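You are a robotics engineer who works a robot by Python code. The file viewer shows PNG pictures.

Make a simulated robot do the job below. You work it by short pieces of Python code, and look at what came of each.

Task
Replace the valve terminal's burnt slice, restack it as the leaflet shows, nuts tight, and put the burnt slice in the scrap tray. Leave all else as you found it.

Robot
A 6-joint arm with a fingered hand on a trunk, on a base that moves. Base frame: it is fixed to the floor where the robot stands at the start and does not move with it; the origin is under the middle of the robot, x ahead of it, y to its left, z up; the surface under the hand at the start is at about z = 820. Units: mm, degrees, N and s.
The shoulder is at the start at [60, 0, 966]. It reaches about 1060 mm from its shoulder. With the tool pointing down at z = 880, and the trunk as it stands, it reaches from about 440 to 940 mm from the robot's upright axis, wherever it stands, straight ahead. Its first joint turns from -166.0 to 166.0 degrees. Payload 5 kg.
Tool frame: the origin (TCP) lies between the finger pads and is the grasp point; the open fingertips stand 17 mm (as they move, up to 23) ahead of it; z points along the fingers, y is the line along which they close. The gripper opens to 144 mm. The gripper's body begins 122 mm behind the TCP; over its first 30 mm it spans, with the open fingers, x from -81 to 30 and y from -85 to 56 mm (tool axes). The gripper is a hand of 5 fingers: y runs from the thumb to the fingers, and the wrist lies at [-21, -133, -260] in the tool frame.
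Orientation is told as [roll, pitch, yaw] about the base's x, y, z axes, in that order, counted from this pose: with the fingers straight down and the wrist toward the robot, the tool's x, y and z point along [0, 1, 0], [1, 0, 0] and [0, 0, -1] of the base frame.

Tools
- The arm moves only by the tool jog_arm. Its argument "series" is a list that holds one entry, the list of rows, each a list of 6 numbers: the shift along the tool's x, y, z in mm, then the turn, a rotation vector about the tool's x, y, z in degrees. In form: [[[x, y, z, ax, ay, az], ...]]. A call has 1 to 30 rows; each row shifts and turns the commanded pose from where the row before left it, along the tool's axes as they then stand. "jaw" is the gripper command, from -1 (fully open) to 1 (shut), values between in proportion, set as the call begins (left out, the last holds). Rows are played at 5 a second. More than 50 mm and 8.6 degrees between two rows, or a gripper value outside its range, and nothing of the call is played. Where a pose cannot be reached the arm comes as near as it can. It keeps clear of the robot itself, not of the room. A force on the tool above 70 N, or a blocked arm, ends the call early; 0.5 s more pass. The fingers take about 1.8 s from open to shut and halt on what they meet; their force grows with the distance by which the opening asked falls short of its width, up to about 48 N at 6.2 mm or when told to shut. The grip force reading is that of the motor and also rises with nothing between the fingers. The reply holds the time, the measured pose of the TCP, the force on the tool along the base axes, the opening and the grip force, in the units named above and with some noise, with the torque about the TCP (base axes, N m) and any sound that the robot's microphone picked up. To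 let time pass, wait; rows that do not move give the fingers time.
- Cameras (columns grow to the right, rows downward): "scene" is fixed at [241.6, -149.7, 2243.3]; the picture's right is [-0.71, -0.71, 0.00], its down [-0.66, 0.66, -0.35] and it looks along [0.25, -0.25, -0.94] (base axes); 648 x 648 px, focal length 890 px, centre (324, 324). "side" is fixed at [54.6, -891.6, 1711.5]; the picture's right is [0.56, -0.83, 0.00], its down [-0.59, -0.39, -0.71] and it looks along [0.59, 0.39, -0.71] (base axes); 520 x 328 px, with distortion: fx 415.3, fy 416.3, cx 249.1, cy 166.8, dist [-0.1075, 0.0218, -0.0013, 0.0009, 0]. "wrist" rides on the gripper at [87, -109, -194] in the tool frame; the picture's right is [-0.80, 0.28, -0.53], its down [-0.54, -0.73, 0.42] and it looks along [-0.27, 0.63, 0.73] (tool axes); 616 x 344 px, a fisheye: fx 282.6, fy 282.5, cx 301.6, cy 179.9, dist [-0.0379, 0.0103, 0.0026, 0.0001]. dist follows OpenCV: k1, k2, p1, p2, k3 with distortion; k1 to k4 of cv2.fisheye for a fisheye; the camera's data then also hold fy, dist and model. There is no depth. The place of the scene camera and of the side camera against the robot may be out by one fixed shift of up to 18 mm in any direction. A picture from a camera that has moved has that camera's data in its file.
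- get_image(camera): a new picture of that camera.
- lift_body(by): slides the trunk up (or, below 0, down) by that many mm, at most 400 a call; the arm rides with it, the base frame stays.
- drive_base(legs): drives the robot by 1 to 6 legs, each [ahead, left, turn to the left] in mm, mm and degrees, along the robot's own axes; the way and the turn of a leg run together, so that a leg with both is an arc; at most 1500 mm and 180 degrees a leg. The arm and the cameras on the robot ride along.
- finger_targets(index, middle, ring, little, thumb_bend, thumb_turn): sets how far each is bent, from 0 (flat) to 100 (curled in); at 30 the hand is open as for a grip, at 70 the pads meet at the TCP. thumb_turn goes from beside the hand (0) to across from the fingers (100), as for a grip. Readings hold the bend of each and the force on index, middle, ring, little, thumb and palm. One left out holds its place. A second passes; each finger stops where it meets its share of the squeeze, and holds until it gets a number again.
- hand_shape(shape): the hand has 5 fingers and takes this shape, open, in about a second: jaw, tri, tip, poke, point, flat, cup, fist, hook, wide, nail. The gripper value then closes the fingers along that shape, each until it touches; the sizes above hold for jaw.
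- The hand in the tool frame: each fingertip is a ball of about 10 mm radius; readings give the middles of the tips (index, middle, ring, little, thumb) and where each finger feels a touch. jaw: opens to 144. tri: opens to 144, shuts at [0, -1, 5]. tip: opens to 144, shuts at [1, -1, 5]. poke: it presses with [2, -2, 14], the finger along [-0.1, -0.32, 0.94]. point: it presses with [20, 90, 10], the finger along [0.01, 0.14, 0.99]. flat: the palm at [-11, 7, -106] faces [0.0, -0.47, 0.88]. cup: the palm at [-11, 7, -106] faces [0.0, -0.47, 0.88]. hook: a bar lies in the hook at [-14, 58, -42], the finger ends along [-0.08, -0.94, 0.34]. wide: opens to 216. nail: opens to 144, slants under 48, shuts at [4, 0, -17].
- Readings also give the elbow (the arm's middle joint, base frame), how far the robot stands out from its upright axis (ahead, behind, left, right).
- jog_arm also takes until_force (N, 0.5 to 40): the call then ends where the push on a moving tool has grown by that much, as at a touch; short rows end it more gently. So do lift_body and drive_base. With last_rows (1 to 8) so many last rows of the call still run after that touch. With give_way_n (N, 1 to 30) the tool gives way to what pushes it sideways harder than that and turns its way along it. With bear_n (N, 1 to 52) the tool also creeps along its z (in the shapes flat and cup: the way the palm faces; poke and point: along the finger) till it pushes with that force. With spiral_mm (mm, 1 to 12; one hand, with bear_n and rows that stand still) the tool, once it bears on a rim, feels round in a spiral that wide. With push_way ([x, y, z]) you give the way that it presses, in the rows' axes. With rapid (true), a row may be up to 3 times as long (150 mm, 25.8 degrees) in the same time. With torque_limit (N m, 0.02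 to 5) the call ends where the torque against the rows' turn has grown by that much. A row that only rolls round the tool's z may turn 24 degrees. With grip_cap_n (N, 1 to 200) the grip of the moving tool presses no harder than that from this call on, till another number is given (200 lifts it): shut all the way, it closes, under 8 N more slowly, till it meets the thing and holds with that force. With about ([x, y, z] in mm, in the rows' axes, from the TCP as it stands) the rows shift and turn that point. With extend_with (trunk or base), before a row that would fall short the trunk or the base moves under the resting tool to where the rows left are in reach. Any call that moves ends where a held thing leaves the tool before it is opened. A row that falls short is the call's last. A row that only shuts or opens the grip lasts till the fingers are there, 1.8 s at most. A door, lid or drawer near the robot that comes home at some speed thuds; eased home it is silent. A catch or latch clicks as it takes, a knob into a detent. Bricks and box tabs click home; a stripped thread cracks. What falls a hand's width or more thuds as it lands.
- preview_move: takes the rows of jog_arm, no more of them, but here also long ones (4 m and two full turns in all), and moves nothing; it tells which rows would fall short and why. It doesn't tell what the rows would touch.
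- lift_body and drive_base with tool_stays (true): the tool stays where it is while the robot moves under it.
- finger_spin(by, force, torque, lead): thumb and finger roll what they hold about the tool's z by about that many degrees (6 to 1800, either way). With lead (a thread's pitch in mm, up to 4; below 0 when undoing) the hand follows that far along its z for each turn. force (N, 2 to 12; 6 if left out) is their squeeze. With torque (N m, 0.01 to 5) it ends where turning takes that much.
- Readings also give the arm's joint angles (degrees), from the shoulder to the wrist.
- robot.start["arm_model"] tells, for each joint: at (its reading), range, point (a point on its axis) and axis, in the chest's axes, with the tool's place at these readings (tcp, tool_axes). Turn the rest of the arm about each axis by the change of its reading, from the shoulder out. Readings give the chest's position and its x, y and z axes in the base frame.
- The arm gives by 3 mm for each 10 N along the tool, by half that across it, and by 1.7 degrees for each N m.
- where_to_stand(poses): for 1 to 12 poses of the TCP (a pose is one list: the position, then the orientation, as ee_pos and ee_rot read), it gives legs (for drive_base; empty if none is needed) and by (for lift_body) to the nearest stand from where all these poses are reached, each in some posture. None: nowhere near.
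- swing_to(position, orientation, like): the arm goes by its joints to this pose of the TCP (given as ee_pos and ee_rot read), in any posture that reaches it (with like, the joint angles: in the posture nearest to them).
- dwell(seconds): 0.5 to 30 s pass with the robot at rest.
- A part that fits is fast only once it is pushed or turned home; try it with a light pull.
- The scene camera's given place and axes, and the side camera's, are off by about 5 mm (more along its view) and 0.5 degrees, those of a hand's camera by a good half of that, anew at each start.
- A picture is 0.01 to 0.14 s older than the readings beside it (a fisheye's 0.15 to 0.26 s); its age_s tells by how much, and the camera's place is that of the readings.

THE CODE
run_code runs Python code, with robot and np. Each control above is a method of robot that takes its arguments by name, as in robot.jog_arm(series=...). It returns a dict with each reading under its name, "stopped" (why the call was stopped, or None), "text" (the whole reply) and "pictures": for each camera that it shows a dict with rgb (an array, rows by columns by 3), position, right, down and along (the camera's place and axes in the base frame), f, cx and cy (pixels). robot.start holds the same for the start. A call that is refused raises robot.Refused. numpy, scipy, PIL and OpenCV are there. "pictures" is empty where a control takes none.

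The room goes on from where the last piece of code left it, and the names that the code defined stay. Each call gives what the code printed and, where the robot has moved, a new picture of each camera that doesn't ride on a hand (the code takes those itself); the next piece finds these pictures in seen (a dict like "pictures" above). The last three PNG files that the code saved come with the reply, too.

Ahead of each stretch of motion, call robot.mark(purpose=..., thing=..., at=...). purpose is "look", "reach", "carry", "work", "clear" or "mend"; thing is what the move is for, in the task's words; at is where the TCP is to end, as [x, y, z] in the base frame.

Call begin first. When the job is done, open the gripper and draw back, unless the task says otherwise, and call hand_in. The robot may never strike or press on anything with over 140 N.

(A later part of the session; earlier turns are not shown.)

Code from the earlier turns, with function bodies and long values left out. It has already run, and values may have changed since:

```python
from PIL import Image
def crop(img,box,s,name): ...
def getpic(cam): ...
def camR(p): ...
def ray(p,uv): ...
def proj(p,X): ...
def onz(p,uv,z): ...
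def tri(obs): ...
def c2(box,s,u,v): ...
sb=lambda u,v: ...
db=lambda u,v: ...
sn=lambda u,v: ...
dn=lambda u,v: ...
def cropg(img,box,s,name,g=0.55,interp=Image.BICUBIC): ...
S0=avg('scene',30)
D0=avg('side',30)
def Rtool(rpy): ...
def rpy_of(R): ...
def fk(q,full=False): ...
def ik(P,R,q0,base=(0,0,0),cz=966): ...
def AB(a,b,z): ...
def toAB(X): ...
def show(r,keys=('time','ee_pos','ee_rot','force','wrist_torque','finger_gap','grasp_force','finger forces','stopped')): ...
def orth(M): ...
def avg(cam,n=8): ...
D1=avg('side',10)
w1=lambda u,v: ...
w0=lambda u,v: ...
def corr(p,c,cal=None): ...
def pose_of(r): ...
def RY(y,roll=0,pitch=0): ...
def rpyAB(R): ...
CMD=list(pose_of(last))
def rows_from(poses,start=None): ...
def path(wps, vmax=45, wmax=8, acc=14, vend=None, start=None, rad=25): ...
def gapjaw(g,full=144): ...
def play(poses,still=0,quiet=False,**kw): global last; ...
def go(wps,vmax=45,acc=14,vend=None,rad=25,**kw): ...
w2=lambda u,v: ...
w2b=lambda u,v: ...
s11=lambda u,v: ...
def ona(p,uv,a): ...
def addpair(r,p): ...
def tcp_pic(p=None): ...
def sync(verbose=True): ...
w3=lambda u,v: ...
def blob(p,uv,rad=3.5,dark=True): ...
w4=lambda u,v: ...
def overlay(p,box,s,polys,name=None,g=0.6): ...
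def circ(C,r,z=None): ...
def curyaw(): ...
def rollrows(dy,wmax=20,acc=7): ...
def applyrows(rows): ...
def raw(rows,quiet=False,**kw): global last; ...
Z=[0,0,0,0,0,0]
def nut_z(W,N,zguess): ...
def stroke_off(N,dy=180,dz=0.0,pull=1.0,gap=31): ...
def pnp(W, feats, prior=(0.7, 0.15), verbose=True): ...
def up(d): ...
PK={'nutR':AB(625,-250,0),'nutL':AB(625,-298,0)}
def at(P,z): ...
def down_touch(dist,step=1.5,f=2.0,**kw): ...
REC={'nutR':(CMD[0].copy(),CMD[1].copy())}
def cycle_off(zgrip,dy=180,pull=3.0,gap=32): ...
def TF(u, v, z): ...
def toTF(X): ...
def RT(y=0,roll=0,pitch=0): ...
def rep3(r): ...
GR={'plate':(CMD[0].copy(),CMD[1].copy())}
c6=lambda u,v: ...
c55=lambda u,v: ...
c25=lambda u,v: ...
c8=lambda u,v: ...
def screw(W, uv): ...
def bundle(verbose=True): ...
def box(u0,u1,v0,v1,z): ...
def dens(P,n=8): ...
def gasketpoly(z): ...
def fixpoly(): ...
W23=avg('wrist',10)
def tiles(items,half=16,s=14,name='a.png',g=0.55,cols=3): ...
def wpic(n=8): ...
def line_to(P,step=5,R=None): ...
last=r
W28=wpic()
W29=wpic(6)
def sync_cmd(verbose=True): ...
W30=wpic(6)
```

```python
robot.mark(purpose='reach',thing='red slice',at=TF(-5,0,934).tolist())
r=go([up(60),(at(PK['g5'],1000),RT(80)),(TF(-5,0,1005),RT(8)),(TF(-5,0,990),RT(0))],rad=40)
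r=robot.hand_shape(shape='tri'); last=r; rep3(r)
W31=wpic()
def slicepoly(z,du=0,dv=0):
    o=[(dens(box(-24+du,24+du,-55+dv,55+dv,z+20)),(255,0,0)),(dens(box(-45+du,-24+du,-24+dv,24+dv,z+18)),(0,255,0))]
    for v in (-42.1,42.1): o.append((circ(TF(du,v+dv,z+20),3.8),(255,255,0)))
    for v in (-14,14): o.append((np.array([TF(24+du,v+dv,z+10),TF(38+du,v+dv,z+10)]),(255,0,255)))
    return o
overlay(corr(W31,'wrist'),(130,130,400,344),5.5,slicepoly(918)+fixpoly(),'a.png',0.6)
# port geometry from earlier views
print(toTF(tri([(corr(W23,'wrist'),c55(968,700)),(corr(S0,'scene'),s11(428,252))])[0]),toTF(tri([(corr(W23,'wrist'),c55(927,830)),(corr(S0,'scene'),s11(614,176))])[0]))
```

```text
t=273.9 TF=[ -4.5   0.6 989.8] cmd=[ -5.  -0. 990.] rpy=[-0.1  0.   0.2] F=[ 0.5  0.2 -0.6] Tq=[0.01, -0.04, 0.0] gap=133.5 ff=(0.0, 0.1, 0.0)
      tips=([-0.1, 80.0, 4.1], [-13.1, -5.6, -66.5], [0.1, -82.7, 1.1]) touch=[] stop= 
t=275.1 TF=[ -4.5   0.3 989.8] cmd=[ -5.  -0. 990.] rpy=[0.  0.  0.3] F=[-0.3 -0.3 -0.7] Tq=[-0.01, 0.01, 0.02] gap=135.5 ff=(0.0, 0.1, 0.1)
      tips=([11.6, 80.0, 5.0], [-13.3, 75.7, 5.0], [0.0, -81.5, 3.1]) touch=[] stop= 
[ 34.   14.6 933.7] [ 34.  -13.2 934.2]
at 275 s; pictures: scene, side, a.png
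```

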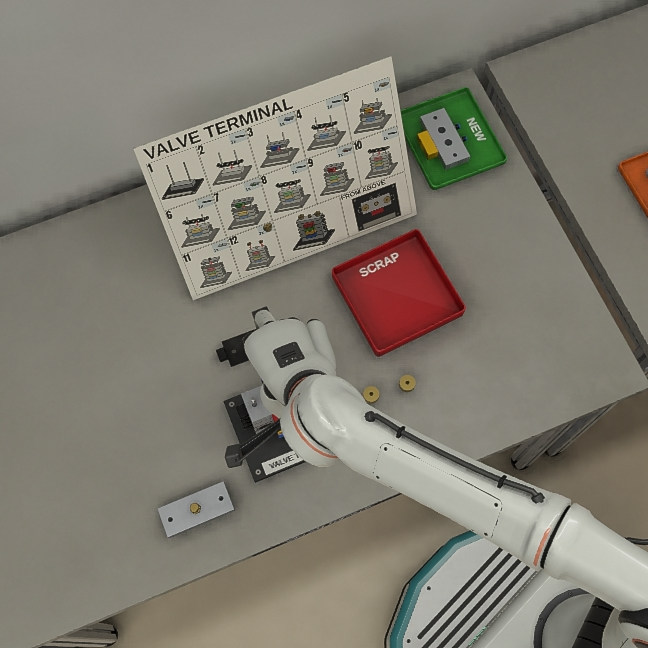

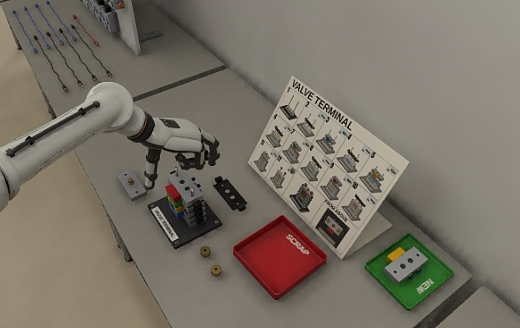

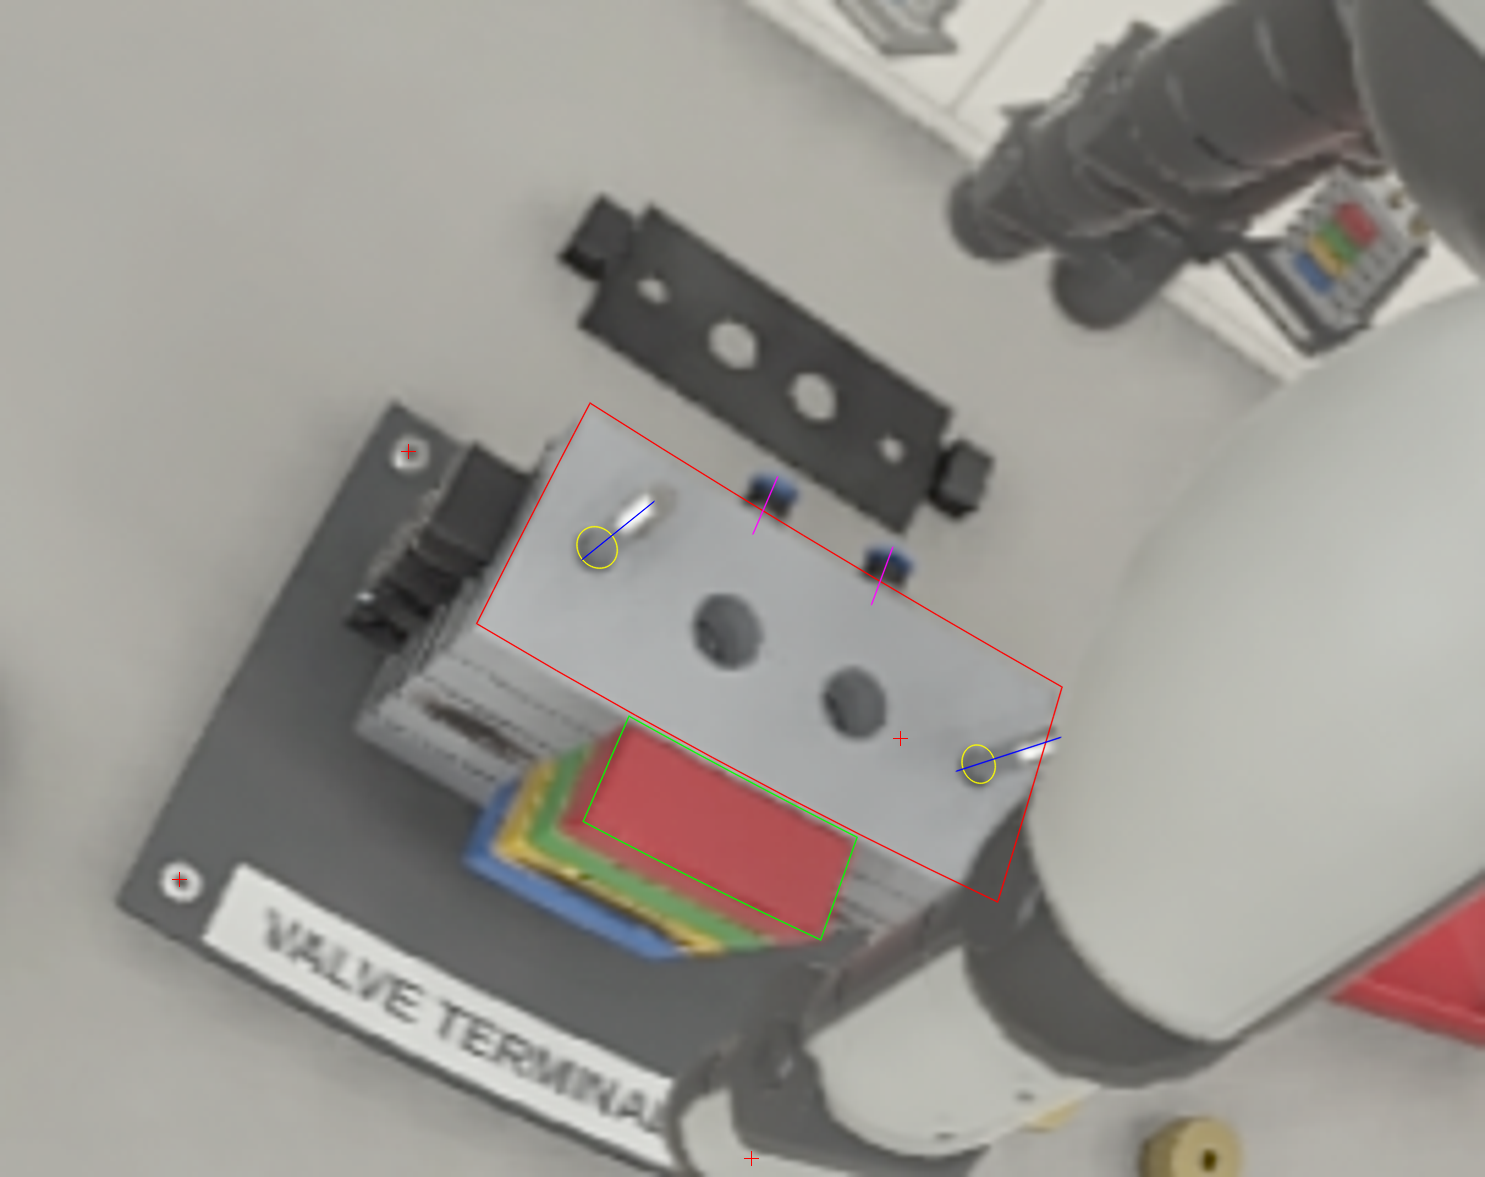

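```python
r=go([(TF(-6,0,934),RT())],vmax=16,acc=8,vend=4,jaw=gapjaw(98),still=1)
r=raw([Z,Z,Z],jaw=1,grip_cap_n=22)
W32=wpic(); cropg(W32['rgb'],(150,130,390,344),6,'a.png',0.6)
```

```text
t=277.0 TF=[ -4.7   0.9 932.3] cmd=[ -6.   0. 934.] rpy=[-0.1  0.   0.3] F=[ 0.1  0.2 -0.9] Tq=[0.03, -0.02, 0.03] gap=97.6 ff=(0.0, 0.0, 0.0)
      tips=([11.8, 59.1, 6.6], [-12.8, 60.3, 5.2], [0.3, -59.9, 3.4]) touch=[] stop= 
t=279.1 TF=[ -4.1   0.8 932.6] cmd=[ -6.   0. 934.] rpy=[-0.1  0.   0.3] F=[ 1.  -0.  -0.1] Tq=[-0.02, 0.01, -0.02] gap=72.0 ff=(10.8, 10.6, 19.2)
      tips=([11.7, 45.7, 5.8], [-11.5, 46.5, 5.0], [-0.2, -47.7, 4.0]) touch=[[12.6, 39.8, 6.1], [-12.1, 40.3, 4.6], [0.0, -40.4, 3.7]] stop=
at 279 s; pictures: scene, side, a.png
```

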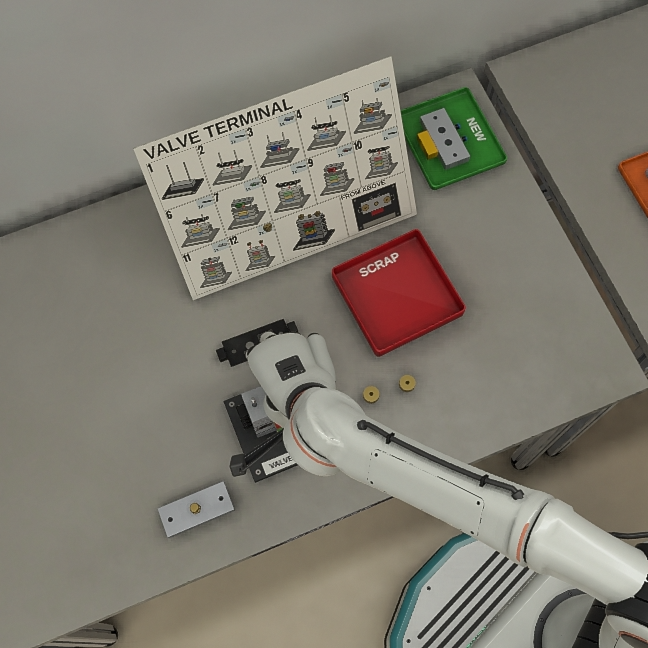

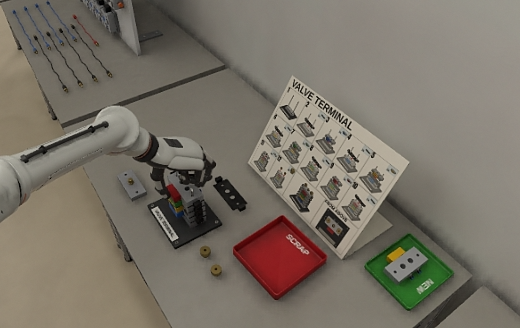

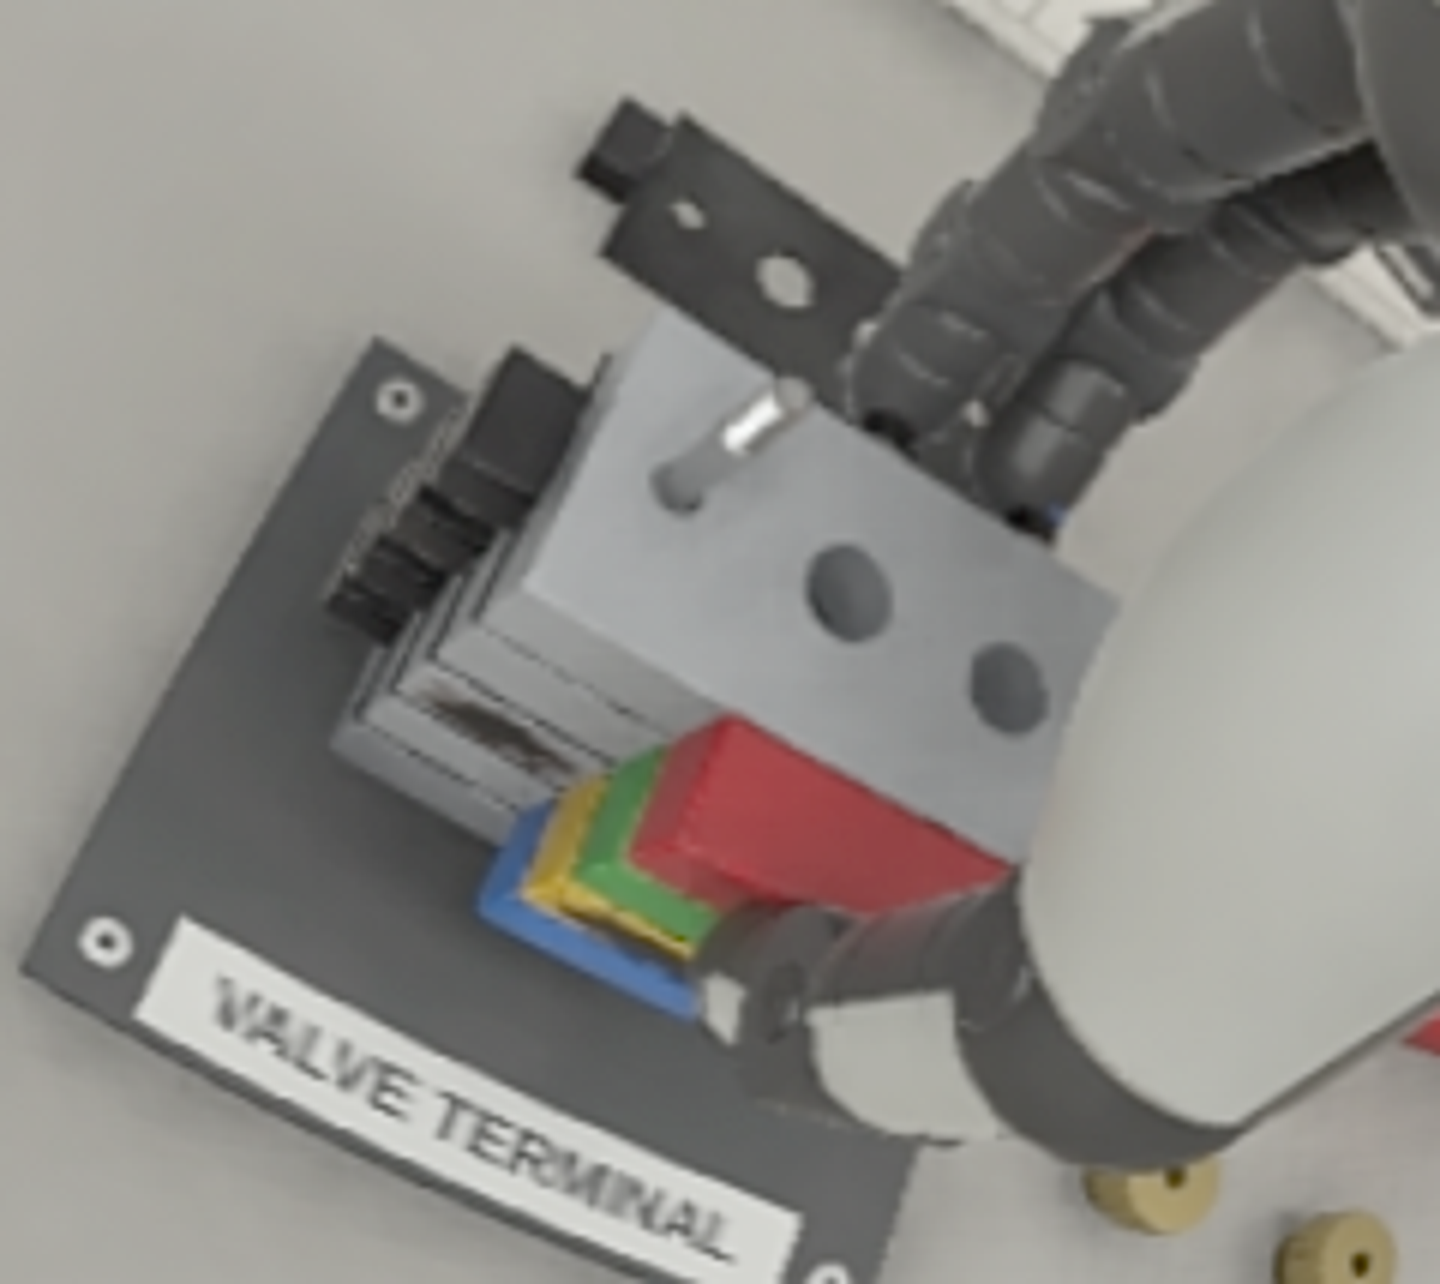

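```python
GR['red']=(TF(-4.7,0.4,933),RT())
robot.mark(purpose='carry',thing='red slice',at=at(PK['red'],837).tolist())
zs=[935,938,943,948,953,958,963,968,973,978,983,987,990]
r=raw(rows_from([(TF(-5,0.3,z),RT()) for z in zs])+[Z,Z],until_force=10)
W33=wpic(); cropg(W33['rgb'],(150,130,390,344),6,'a.png',0.6)
```

```text
t=282.3 TF=[ -6.    0.3 989.4] cmd=[ -5.    0.3 990. ] rpy=[0.  0.  0.3] F=[ 0.1 -0.5 -1.4] Tq=[0.03, 0.01, 0.01] gap=71.6 ff=(10.3, 10.3, 20.7)
      tips=([12.4, 46.0, 4.6], [-11.5, 46.5, 5.0], [-0.2, -47.7, 4.0]) touch=[[12.3, 39.8, 5.3], [-12.2, 40.2, 5.4], [0.1, -40.0, 4.1]] stop=
at 282 s; pictures: scene, side, a.png
```

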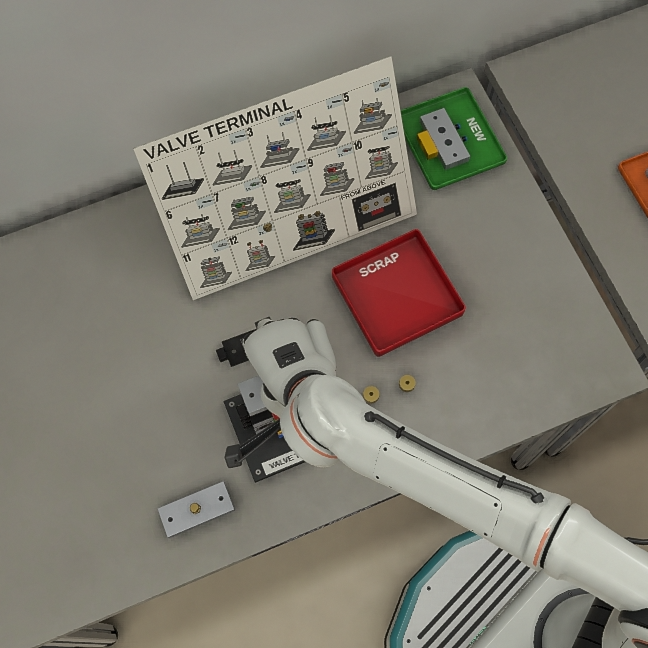

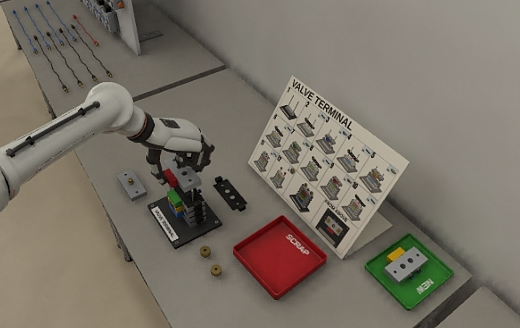

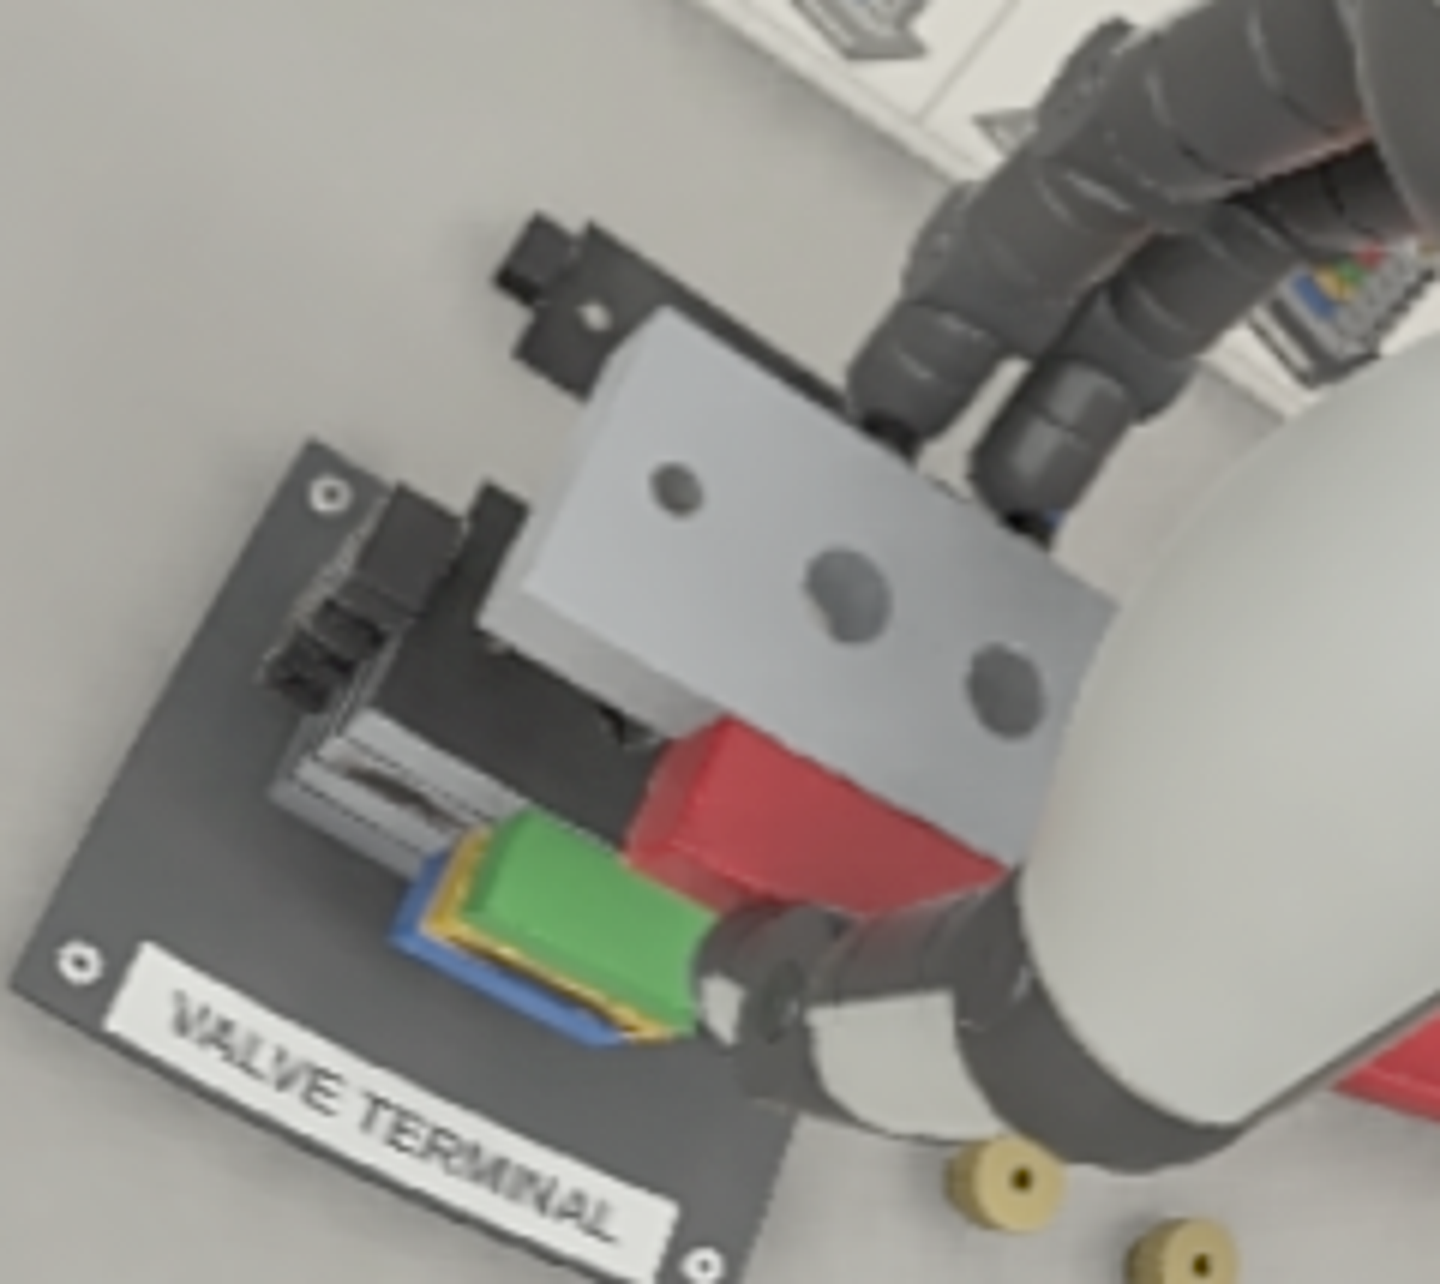

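```python
def down_touch(dist,step=1.5,f=2.0,**kw):
    n=int(np.ceil(dist/step)); P0,R0_=CMD
    rows=rows_from([(P0-[0,0,step*(i+1)],R0_) for i in range(n)])
    r=raw(rows,until_force=f,quiet=True,**kw)
    if r['stopped']:
        CMD[:]=[np.array([P0[0],P0[1],r['ee_pos'][2]]),R0_]; sync_cmd()
    rep3(r); return r
r=go([up(10),(at(PK['red'],998),RT()),(at(PK['red'],847),RT())],rad=40)
r=down_touch(15,step=1.6,f=2.5)
W34=wpic(6)
REC['red']=(CMD[0].copy(),CMD[1].copy())
if r['stopped']:
    robot.mark(purpose='clear',thing='red slice',at=at(PK['red'],900).tolist())
    r=raw([Z],jaw=gapjaw(98))
W35=wpic(6)
im=Image.new('RGB',(1440,700)); im.paste(cropg(W34['rgb'],(200,160,380,335),4,None,0.7),(0,0)); im.paste(cropg(W35['rgb'],(200,160,380,335),4,None,0.7),(720,0)); im.save('a.png')
```

```text
t=285.0 TF=[ 25.  183.  844.2] cmd=[ 26.7 183.  847. ] rpy=[0.  0.  0.3] F=[-0.4  0.9 -0.9] Tq=[0.02, 0.02, 0.0] gap=71.6 ff=(10.3, 10.5, 20.7)
      tips=([12.4, 46.0, 4.6], [-11.5, 46.5, 5.0], [-0.2, -47.7, 4.0]) touch=[[11.9, 40.1, 6.1], [-11.8, 39.6, 4.6], [-0.6, -40.0, 4.0]] stop= 
cmd offset [0.11, 0.3, -1.07] sd [0.34, 0.5, 0.42]
t=287.2 TF=[ 27.4 183.  838.1] cmd=[ 26.8 183.3 837. ] rpy=[-0.1  0.   0.3] F=[-1.   0.4 -1.9] Tq=[0.0, -0.03, -0.01] gap=71.4 ff=(10.6, 11.1, 21.5)
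      tips=([12.4, 46.0, 4.6], [-11.5, 46.5, 5.0], [-0.2, -47.7, 4.0]) touch=[[12.6, 39.3, 5.2], [-11.6, 39.6, 4.9], [-0.3, -40.1, 3.5]] stop=stopped in row 8: the force on the tool changed by as much as was aske 
t=288.7 TF=[ 27.6 183.1 837.8] cmd=[ 26.8 183.3 837. ] rpy=[-0.1 -0.1  0.3] F=[-0.2  0.   0.1] Tq=[0.01, -0.01, -0.02] gap=102.3 ff=(0.1, 0.0, 0.0)
      tips=([11.6, 59.4, 5.9], [-13.5, 64.5, 4.4], [-0.7, -61.3, 4.7]) touch=[] stop=
at 289 s; pictures: scene, side, a.png
```

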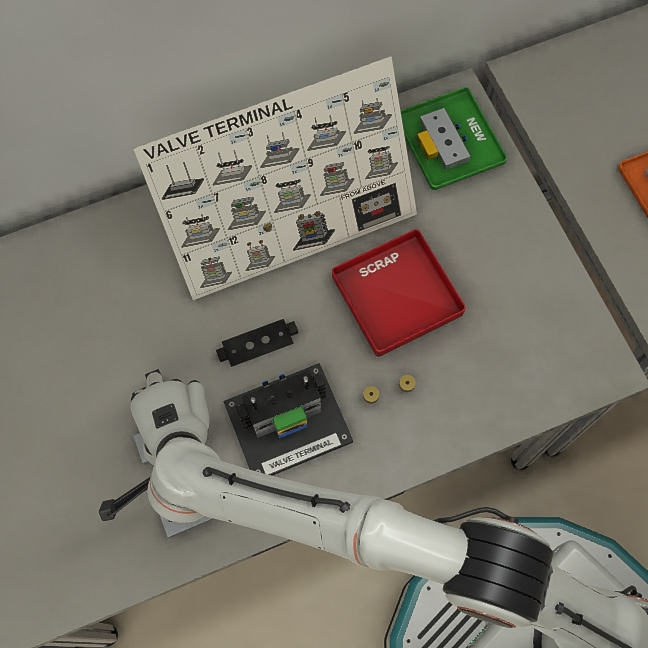

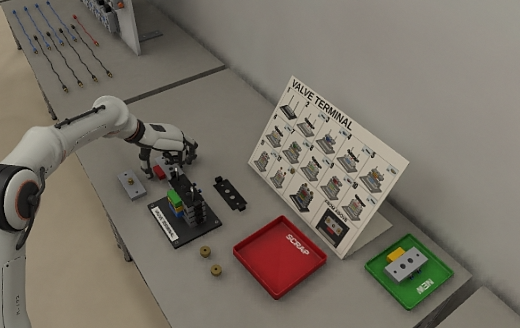

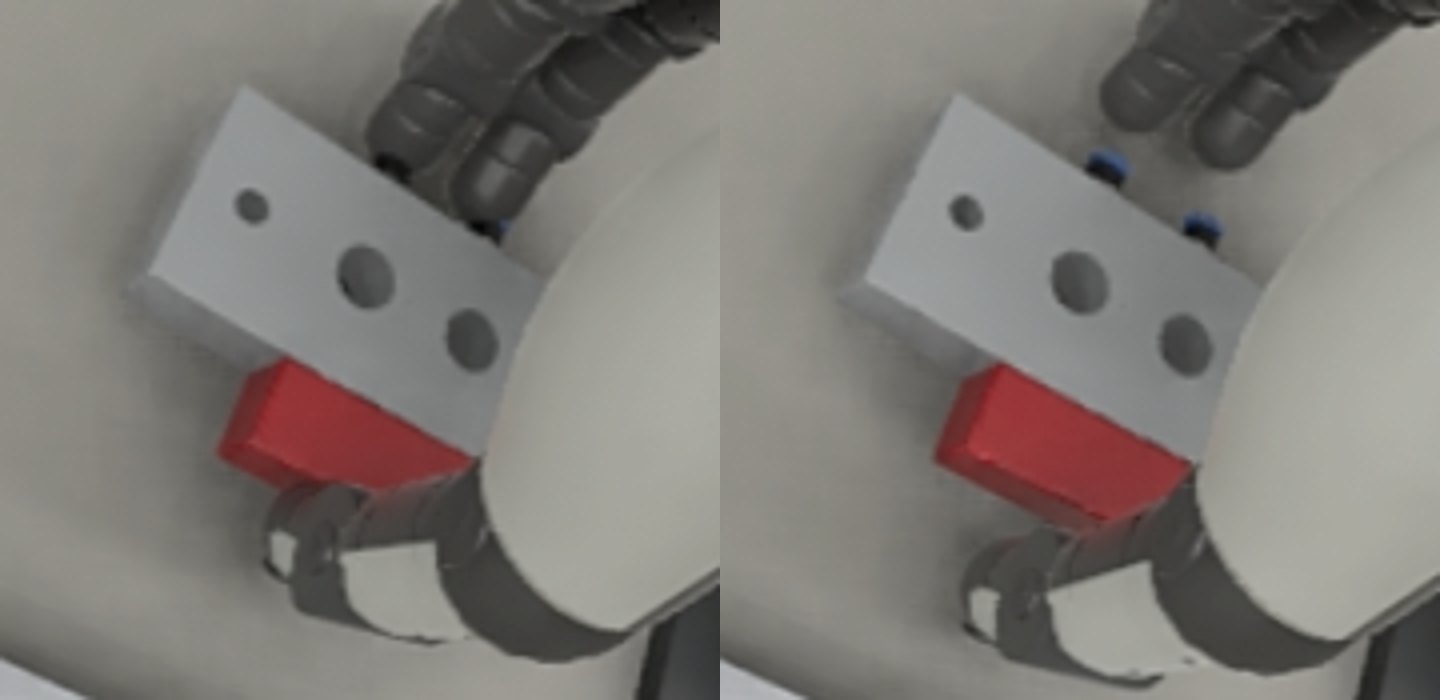

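```python
P1=np.array([452.7,-484.6,1175.3]); R1=Rtool([-0.1,0,-0.2]); P0s,R0s=pose_of(robot.start)
def grid(P,R,x=0):
    o=[]
    for y in (-90,-70,-50,-30): o.append((np.array([P+R@np.array([x,y,z]) for z in np.linspace(20,-120,8)]),(255,0,0) if y!=-50 else (255,255,0)))
    for z in (0,-40,-80,-120): o.append((np.array([P+R@np.array([x,y,z]) for y in np.linspace(-100,-20,8)]),(0,255,0)))
    return o
a=overlay(corr(D0,'side'),(15,20,85,110),10,grid(P0s,R0s),None,0.6)
b=overlay(corr(D1,'side'),(130,115,200,205),10,grid(P1,R1),None,0.6)
im=Image.new('RGB',(1400,900)); im.paste(a,(0,0)); im.paste(b,(700,0)); im.save('a.png')
```

```text
at 289 s; pictures: a.png
```

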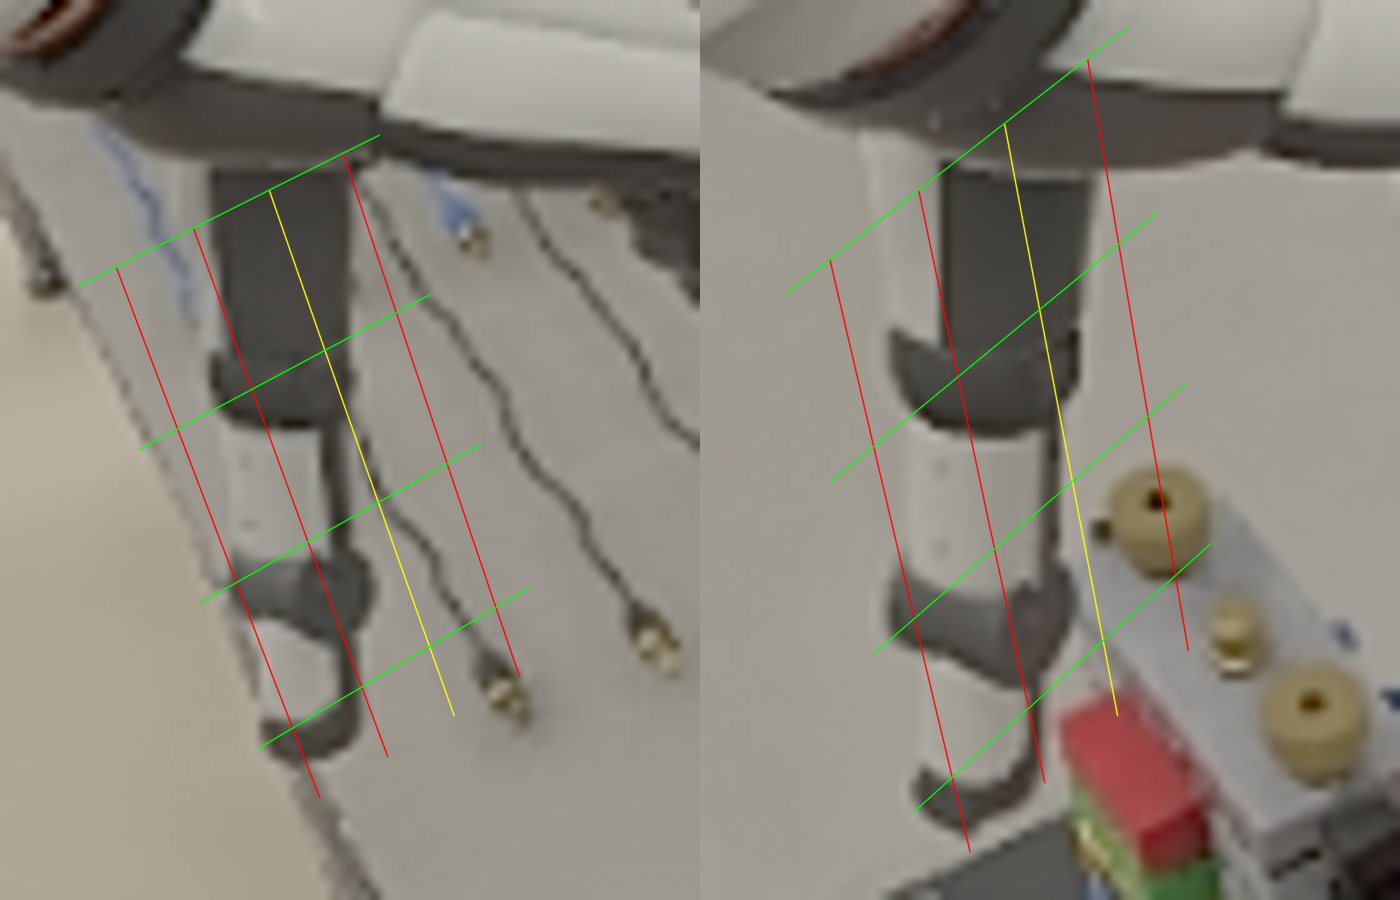

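```python
robot.mark(purpose='reach',thing='gasket above the green slice',at=TF(0,0,931.5).tolist())
r=go([up(70),(AB(675,50,1005),RT(25)),(TF(0,0,1008),RT(88)),(TF(0,0,990),RT(90))],rad=45,jaw=-1)
r=robot.hand_shape(shape='tip'); last=r; rep3(r)
r=go([(TF(0,0,950),RT(90))],vmax=16,acc=8,vend=6)
W36=wpic()
overlay(corr(W36,'wrist'),(130,130,400,344),5.5,gasketpoly(916.5)+fixpoly(),'a.png',0.5)
```

```text
t=292.4 TF=[ -1.6   0.3 990.3] cmd=[  0.   0. 990.] rpy=[ 0.   0.  90.1] F=[0.1 0.7 0.1] Tq=[-0.01, -0.04, 0.03] gap=137.4 ff=(0.0, 0.0, 0.0)
      tips=([12.5, 79.9, 5.1], [-12.0, 81.6, 5.8], [-0.1, -83.1, 2.5]) touch=[] stop= 
t=293.5 TF=[ -1.1   0.2 990.4] cmd=[  0.   0. 990.] rpy=[ 0.1 -0.1 90. ] F=[-0.4 -0.2 -0.1] Tq=[0.02, 0.02, -0.01] gap=134.4 ff=(0.1, 0.1, 0.0)
      tips=([0.8, 77.9, 5.4], [-13.2, -4.9, -63.9], [-0.1, -83.1, 2.5]) touch=[] stop= 
t=294.9 TF=[  0.6   0.3 951.4] cmd=[  0.   0. 950.] rpy=[ 0.1  0.  90. ] F=[ 0.7 -0.1 -1. ] Tq=[-0.0, 0.03, 0.0] gap=134.4 ff=(0.1, 0.2, 0.0)
      tips=([0.8, 77.9, 5.4], [-12.8, -5.3, -67.0], [-0.1, -83.1, 2.5]) touch=[] stop=
at 298 s; pictures: scene, side, a.png
```

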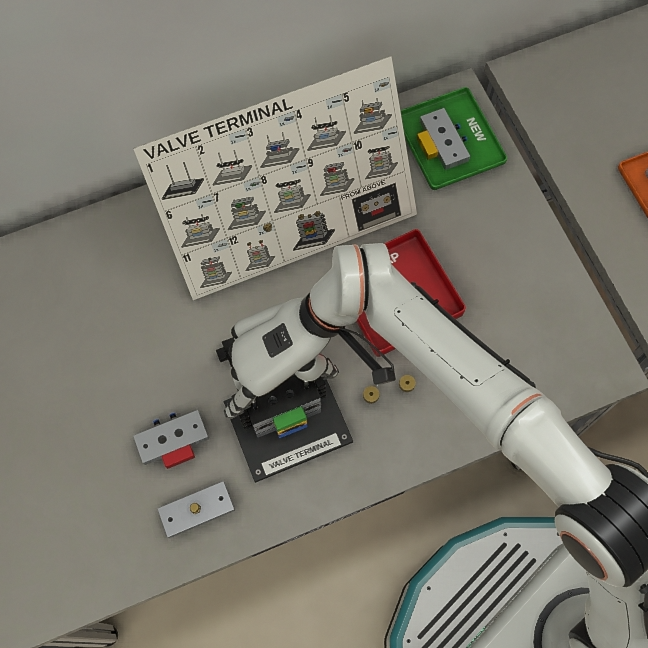

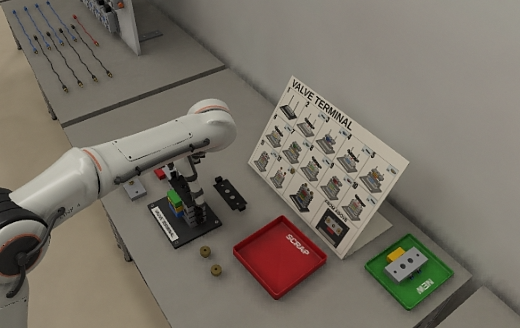

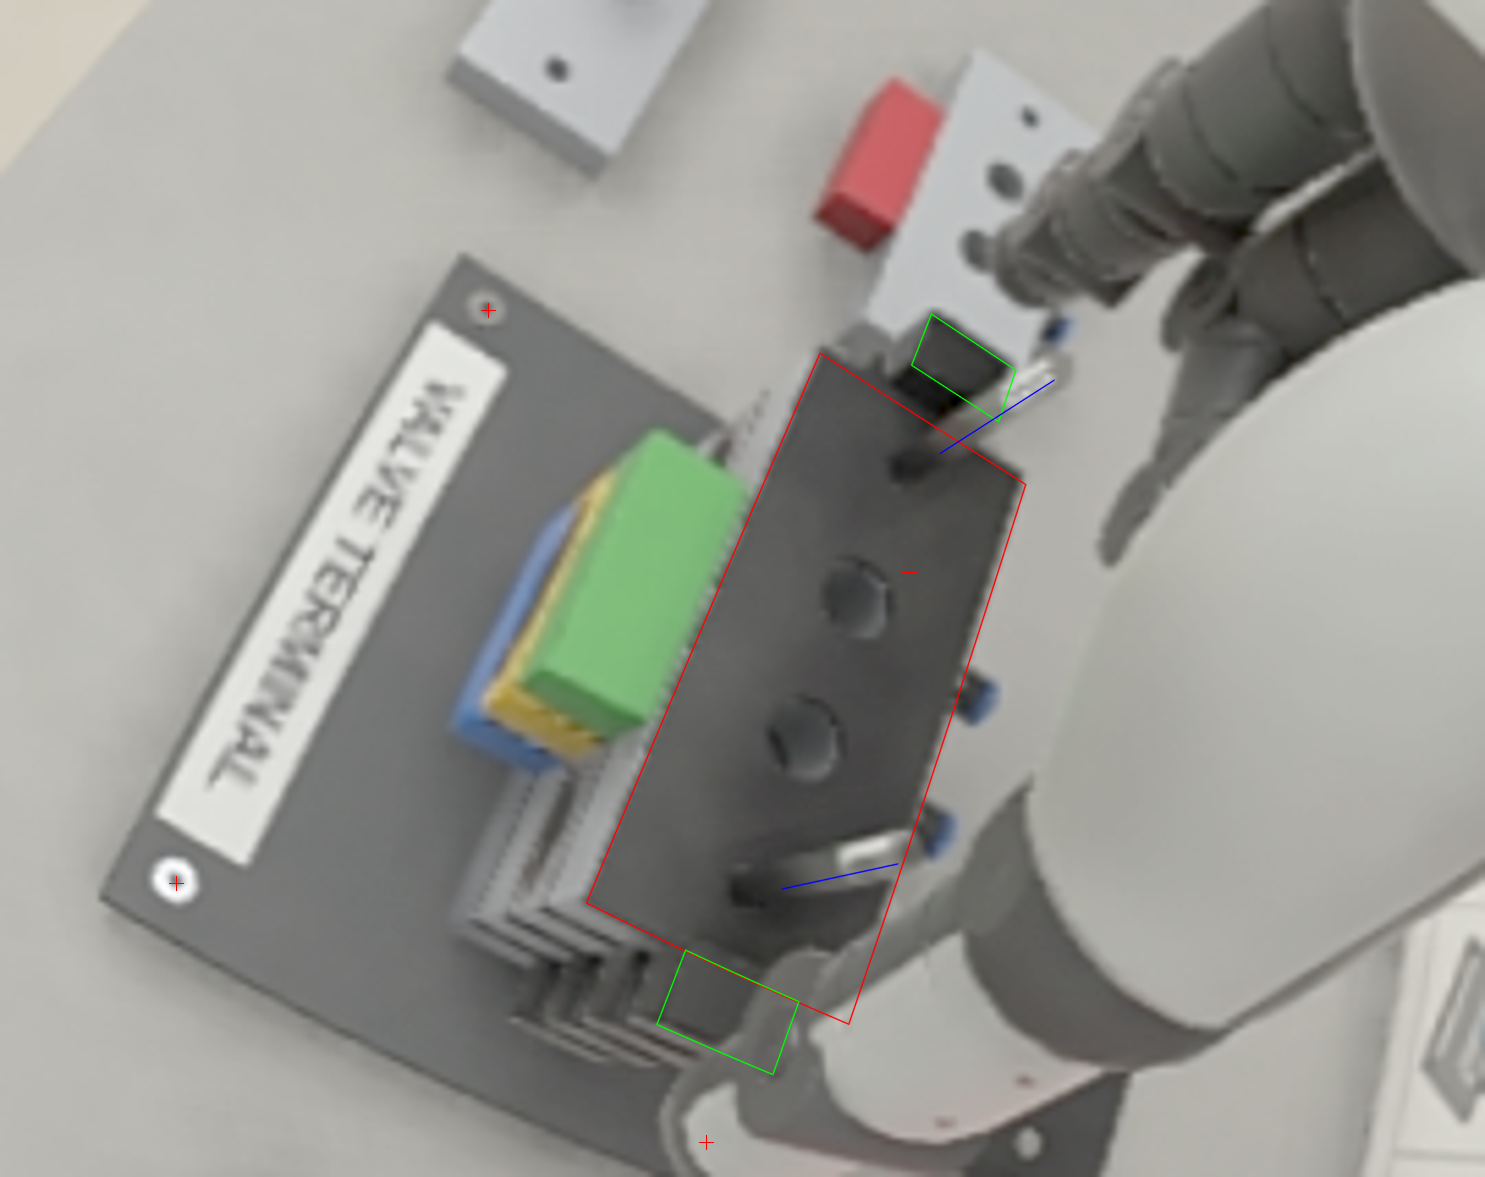

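```python
def tips_now():
    r=robot.preview_move(series=[[Z]]); k=[k for k in r if k.startswith('fingertips')][0]
    return (np.array(r[k])-CMD[0])@CMD[1]
t=tips_now(); print(t[0],t[4])
dv=-((t[0][1]-8)+(t[4][1]+10))/2+0.3; print(dv)
r=raw(rows_from(line_to(TF(0,dv,931),4)),until_force=3,jaw=-1)
if not r['stopped']:
    r=raw([Z,Z,Z],jaw=1,grip_cap_n=9)
W37=wpic(); cropg(W37['rgb'],(150,130,390,344),6,'a.png',0.5)
```

```text
[ 1.4 76.7  5. ] [  0.9 -83.    3. ]
2.4850414398680014
t=301.9 TF=[  0.1   3.9 931.6] cmd=[  0.    2.5 931. ] rpy=[ 0.   0.1 90. ] F=[ 0.5 -0.8  1. ] Tq=[0.02, -0.04, -0.05] gap=134.3 ff=(0.4, 0.0, 0.7)
      tips=([0.8, 77.9, 5.4], [-12.8, -5.3, -67.0], [-0.8, -84.0, 1.9]) touch=[[1.2, 66.6, 3.7], [-0.2, -72.6, 3.3]] stop= 
t=303.6 TF=[ -0.1   3.5 931.6] cmd=[  0.    2.5 931. ] rpy=[ 0.   0.1 90. ] F=[ 0.  -1.8  0.6] Tq=[0.04, 0.01, 0.03] gap=128.1 ff=(9.7, 0.0, 11.9)
      tips=([0.0, 74.7, 5.2], [-12.4, -4.9, -78.7], [0.1, -80.9, 3.0]) touch=[[0.8, 67.9, 3.6], [0.5, -72.2, 3.4]] stop=
at 304 s; pictures: scene, side, a.png
```

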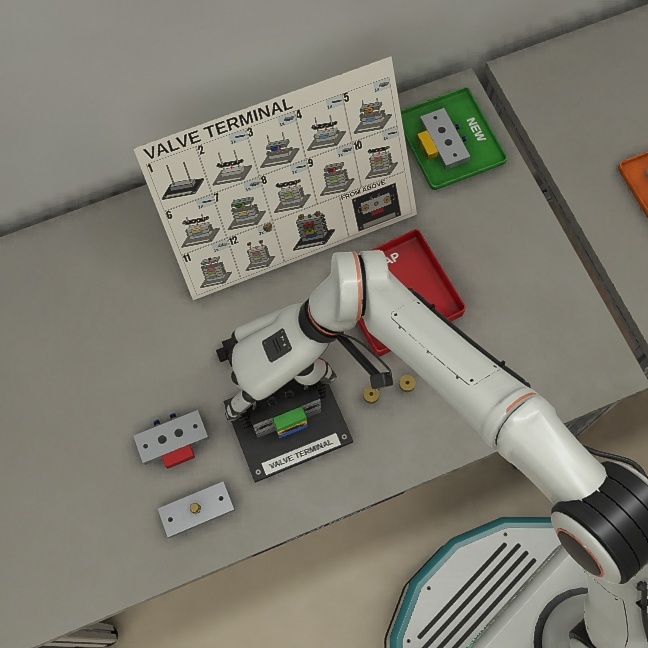

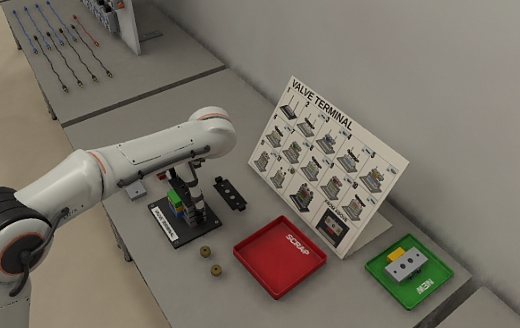

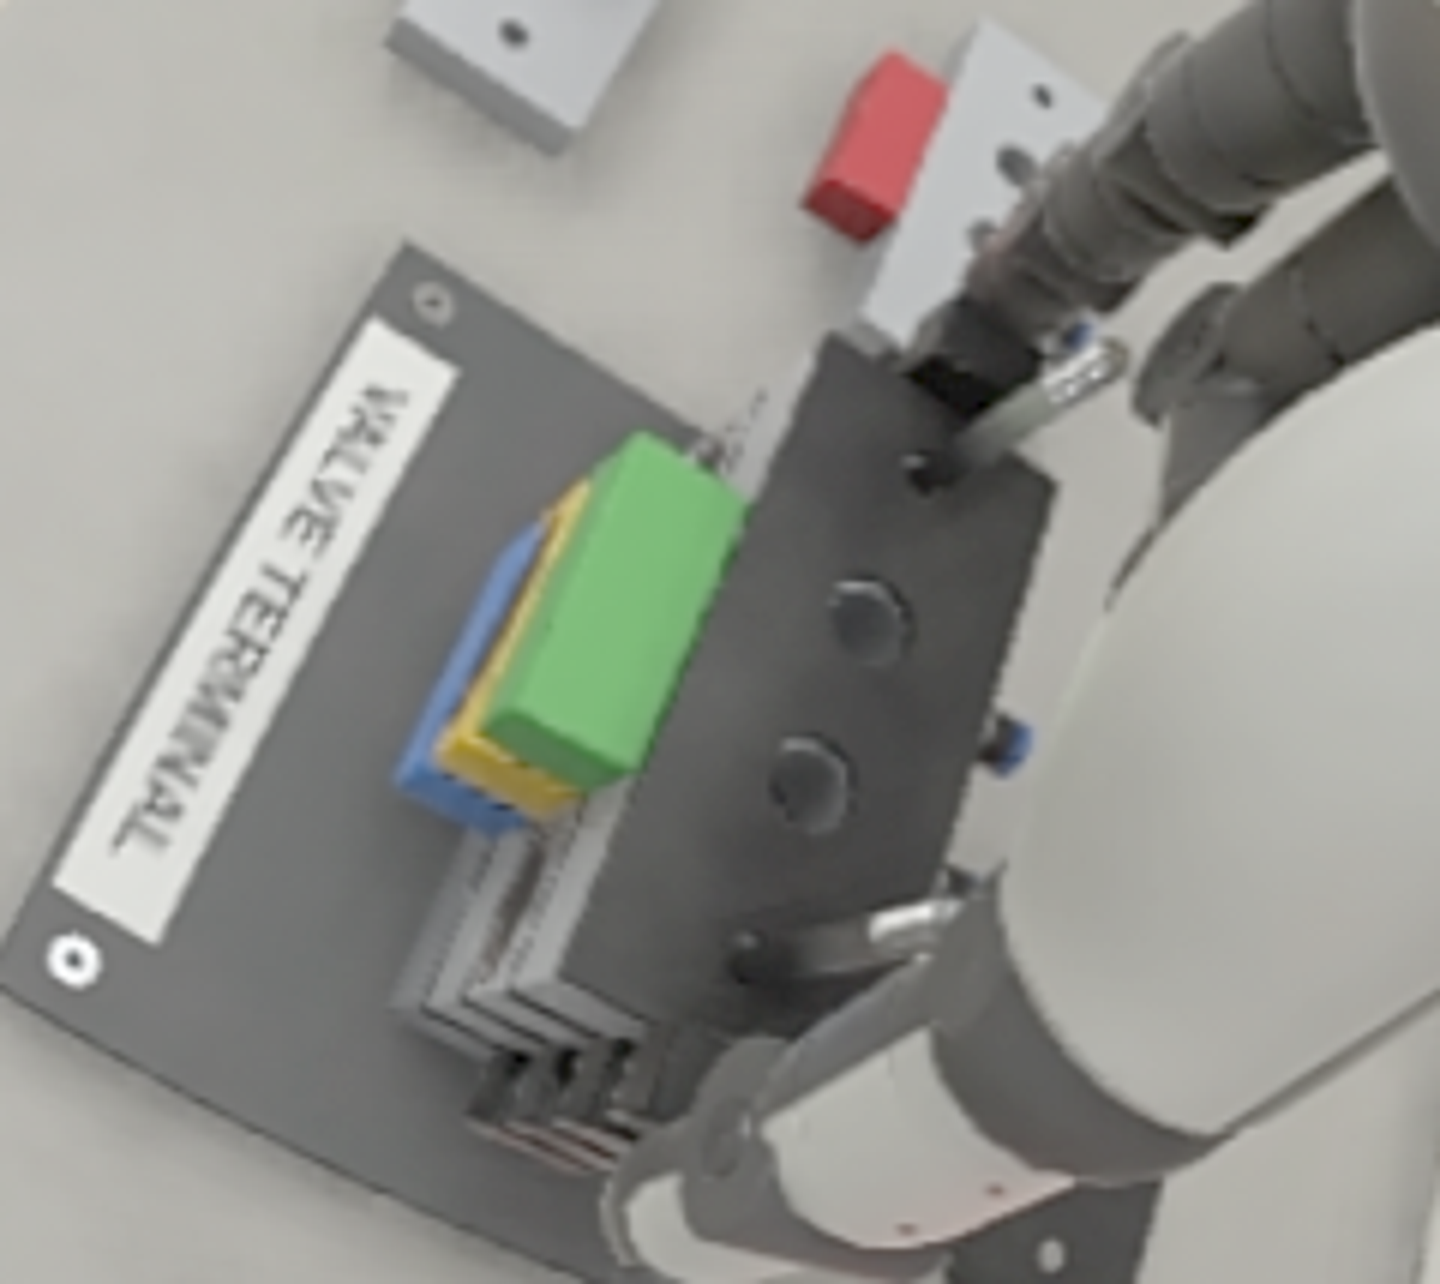

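```python
GR['g4']=(CMD[0].copy(),CMD[1].copy())
robot.mark(purpose='carry',thing='gasket above the green slice',at=at(PK['red'],857).tolist())
r=raw(rows_from([up(d) for d in (2,6,11,16,21,26,31,36,41,46,51,55,58)])+[Z,Z],until_force=5)
W38=wpic(); cropg(W38['rgb'],(150,130,390,344),6,'a.png',0.5)
S5=avg('scene',10); cropg(S5['rgb'],(125,395,245,545),7,'b.png',0.7)
Sc=corr(S5,'scene')
print('red holes',[toTF(onz(Sc,blob(S5,uv,2.5),840.7)) for uv in [(145,446),(196,426)]],'plate holes',[toTF(onz(Sc,blob(S5,uv,2.5),833.7)) for uv in [(170,519),(221,498)]])
```

```text
t=306.7 TF=[ -0.    3.1 989.7] cmd=[  0.    2.5 989. ] rpy=[ 0.  0. 90.] F=[ 0.3 -0.3  0.1] Tq=[0.01, -0.01, -0.02] gap=128.0 ff=(11.1, 0.0, 11.1)
      tips=([0.3, 76.6, 4.8], [-13.7, -3.9, -82.8], [0.2, -80.1, 3.2]) touch=[[-0.3, 68.4, 4.5], [-0.2, -71.4, 4.0]] stop= 
red holes [array([ 29.7, 225.5, 840.7]), array([ 29.9, 141.5, 840.7])] plate holes [array([-93.3, 227.9, 833.7]), array([-93. , 143.6, 833.7])]
at 307 s; pictures: scene, side, a.png, b.png
```

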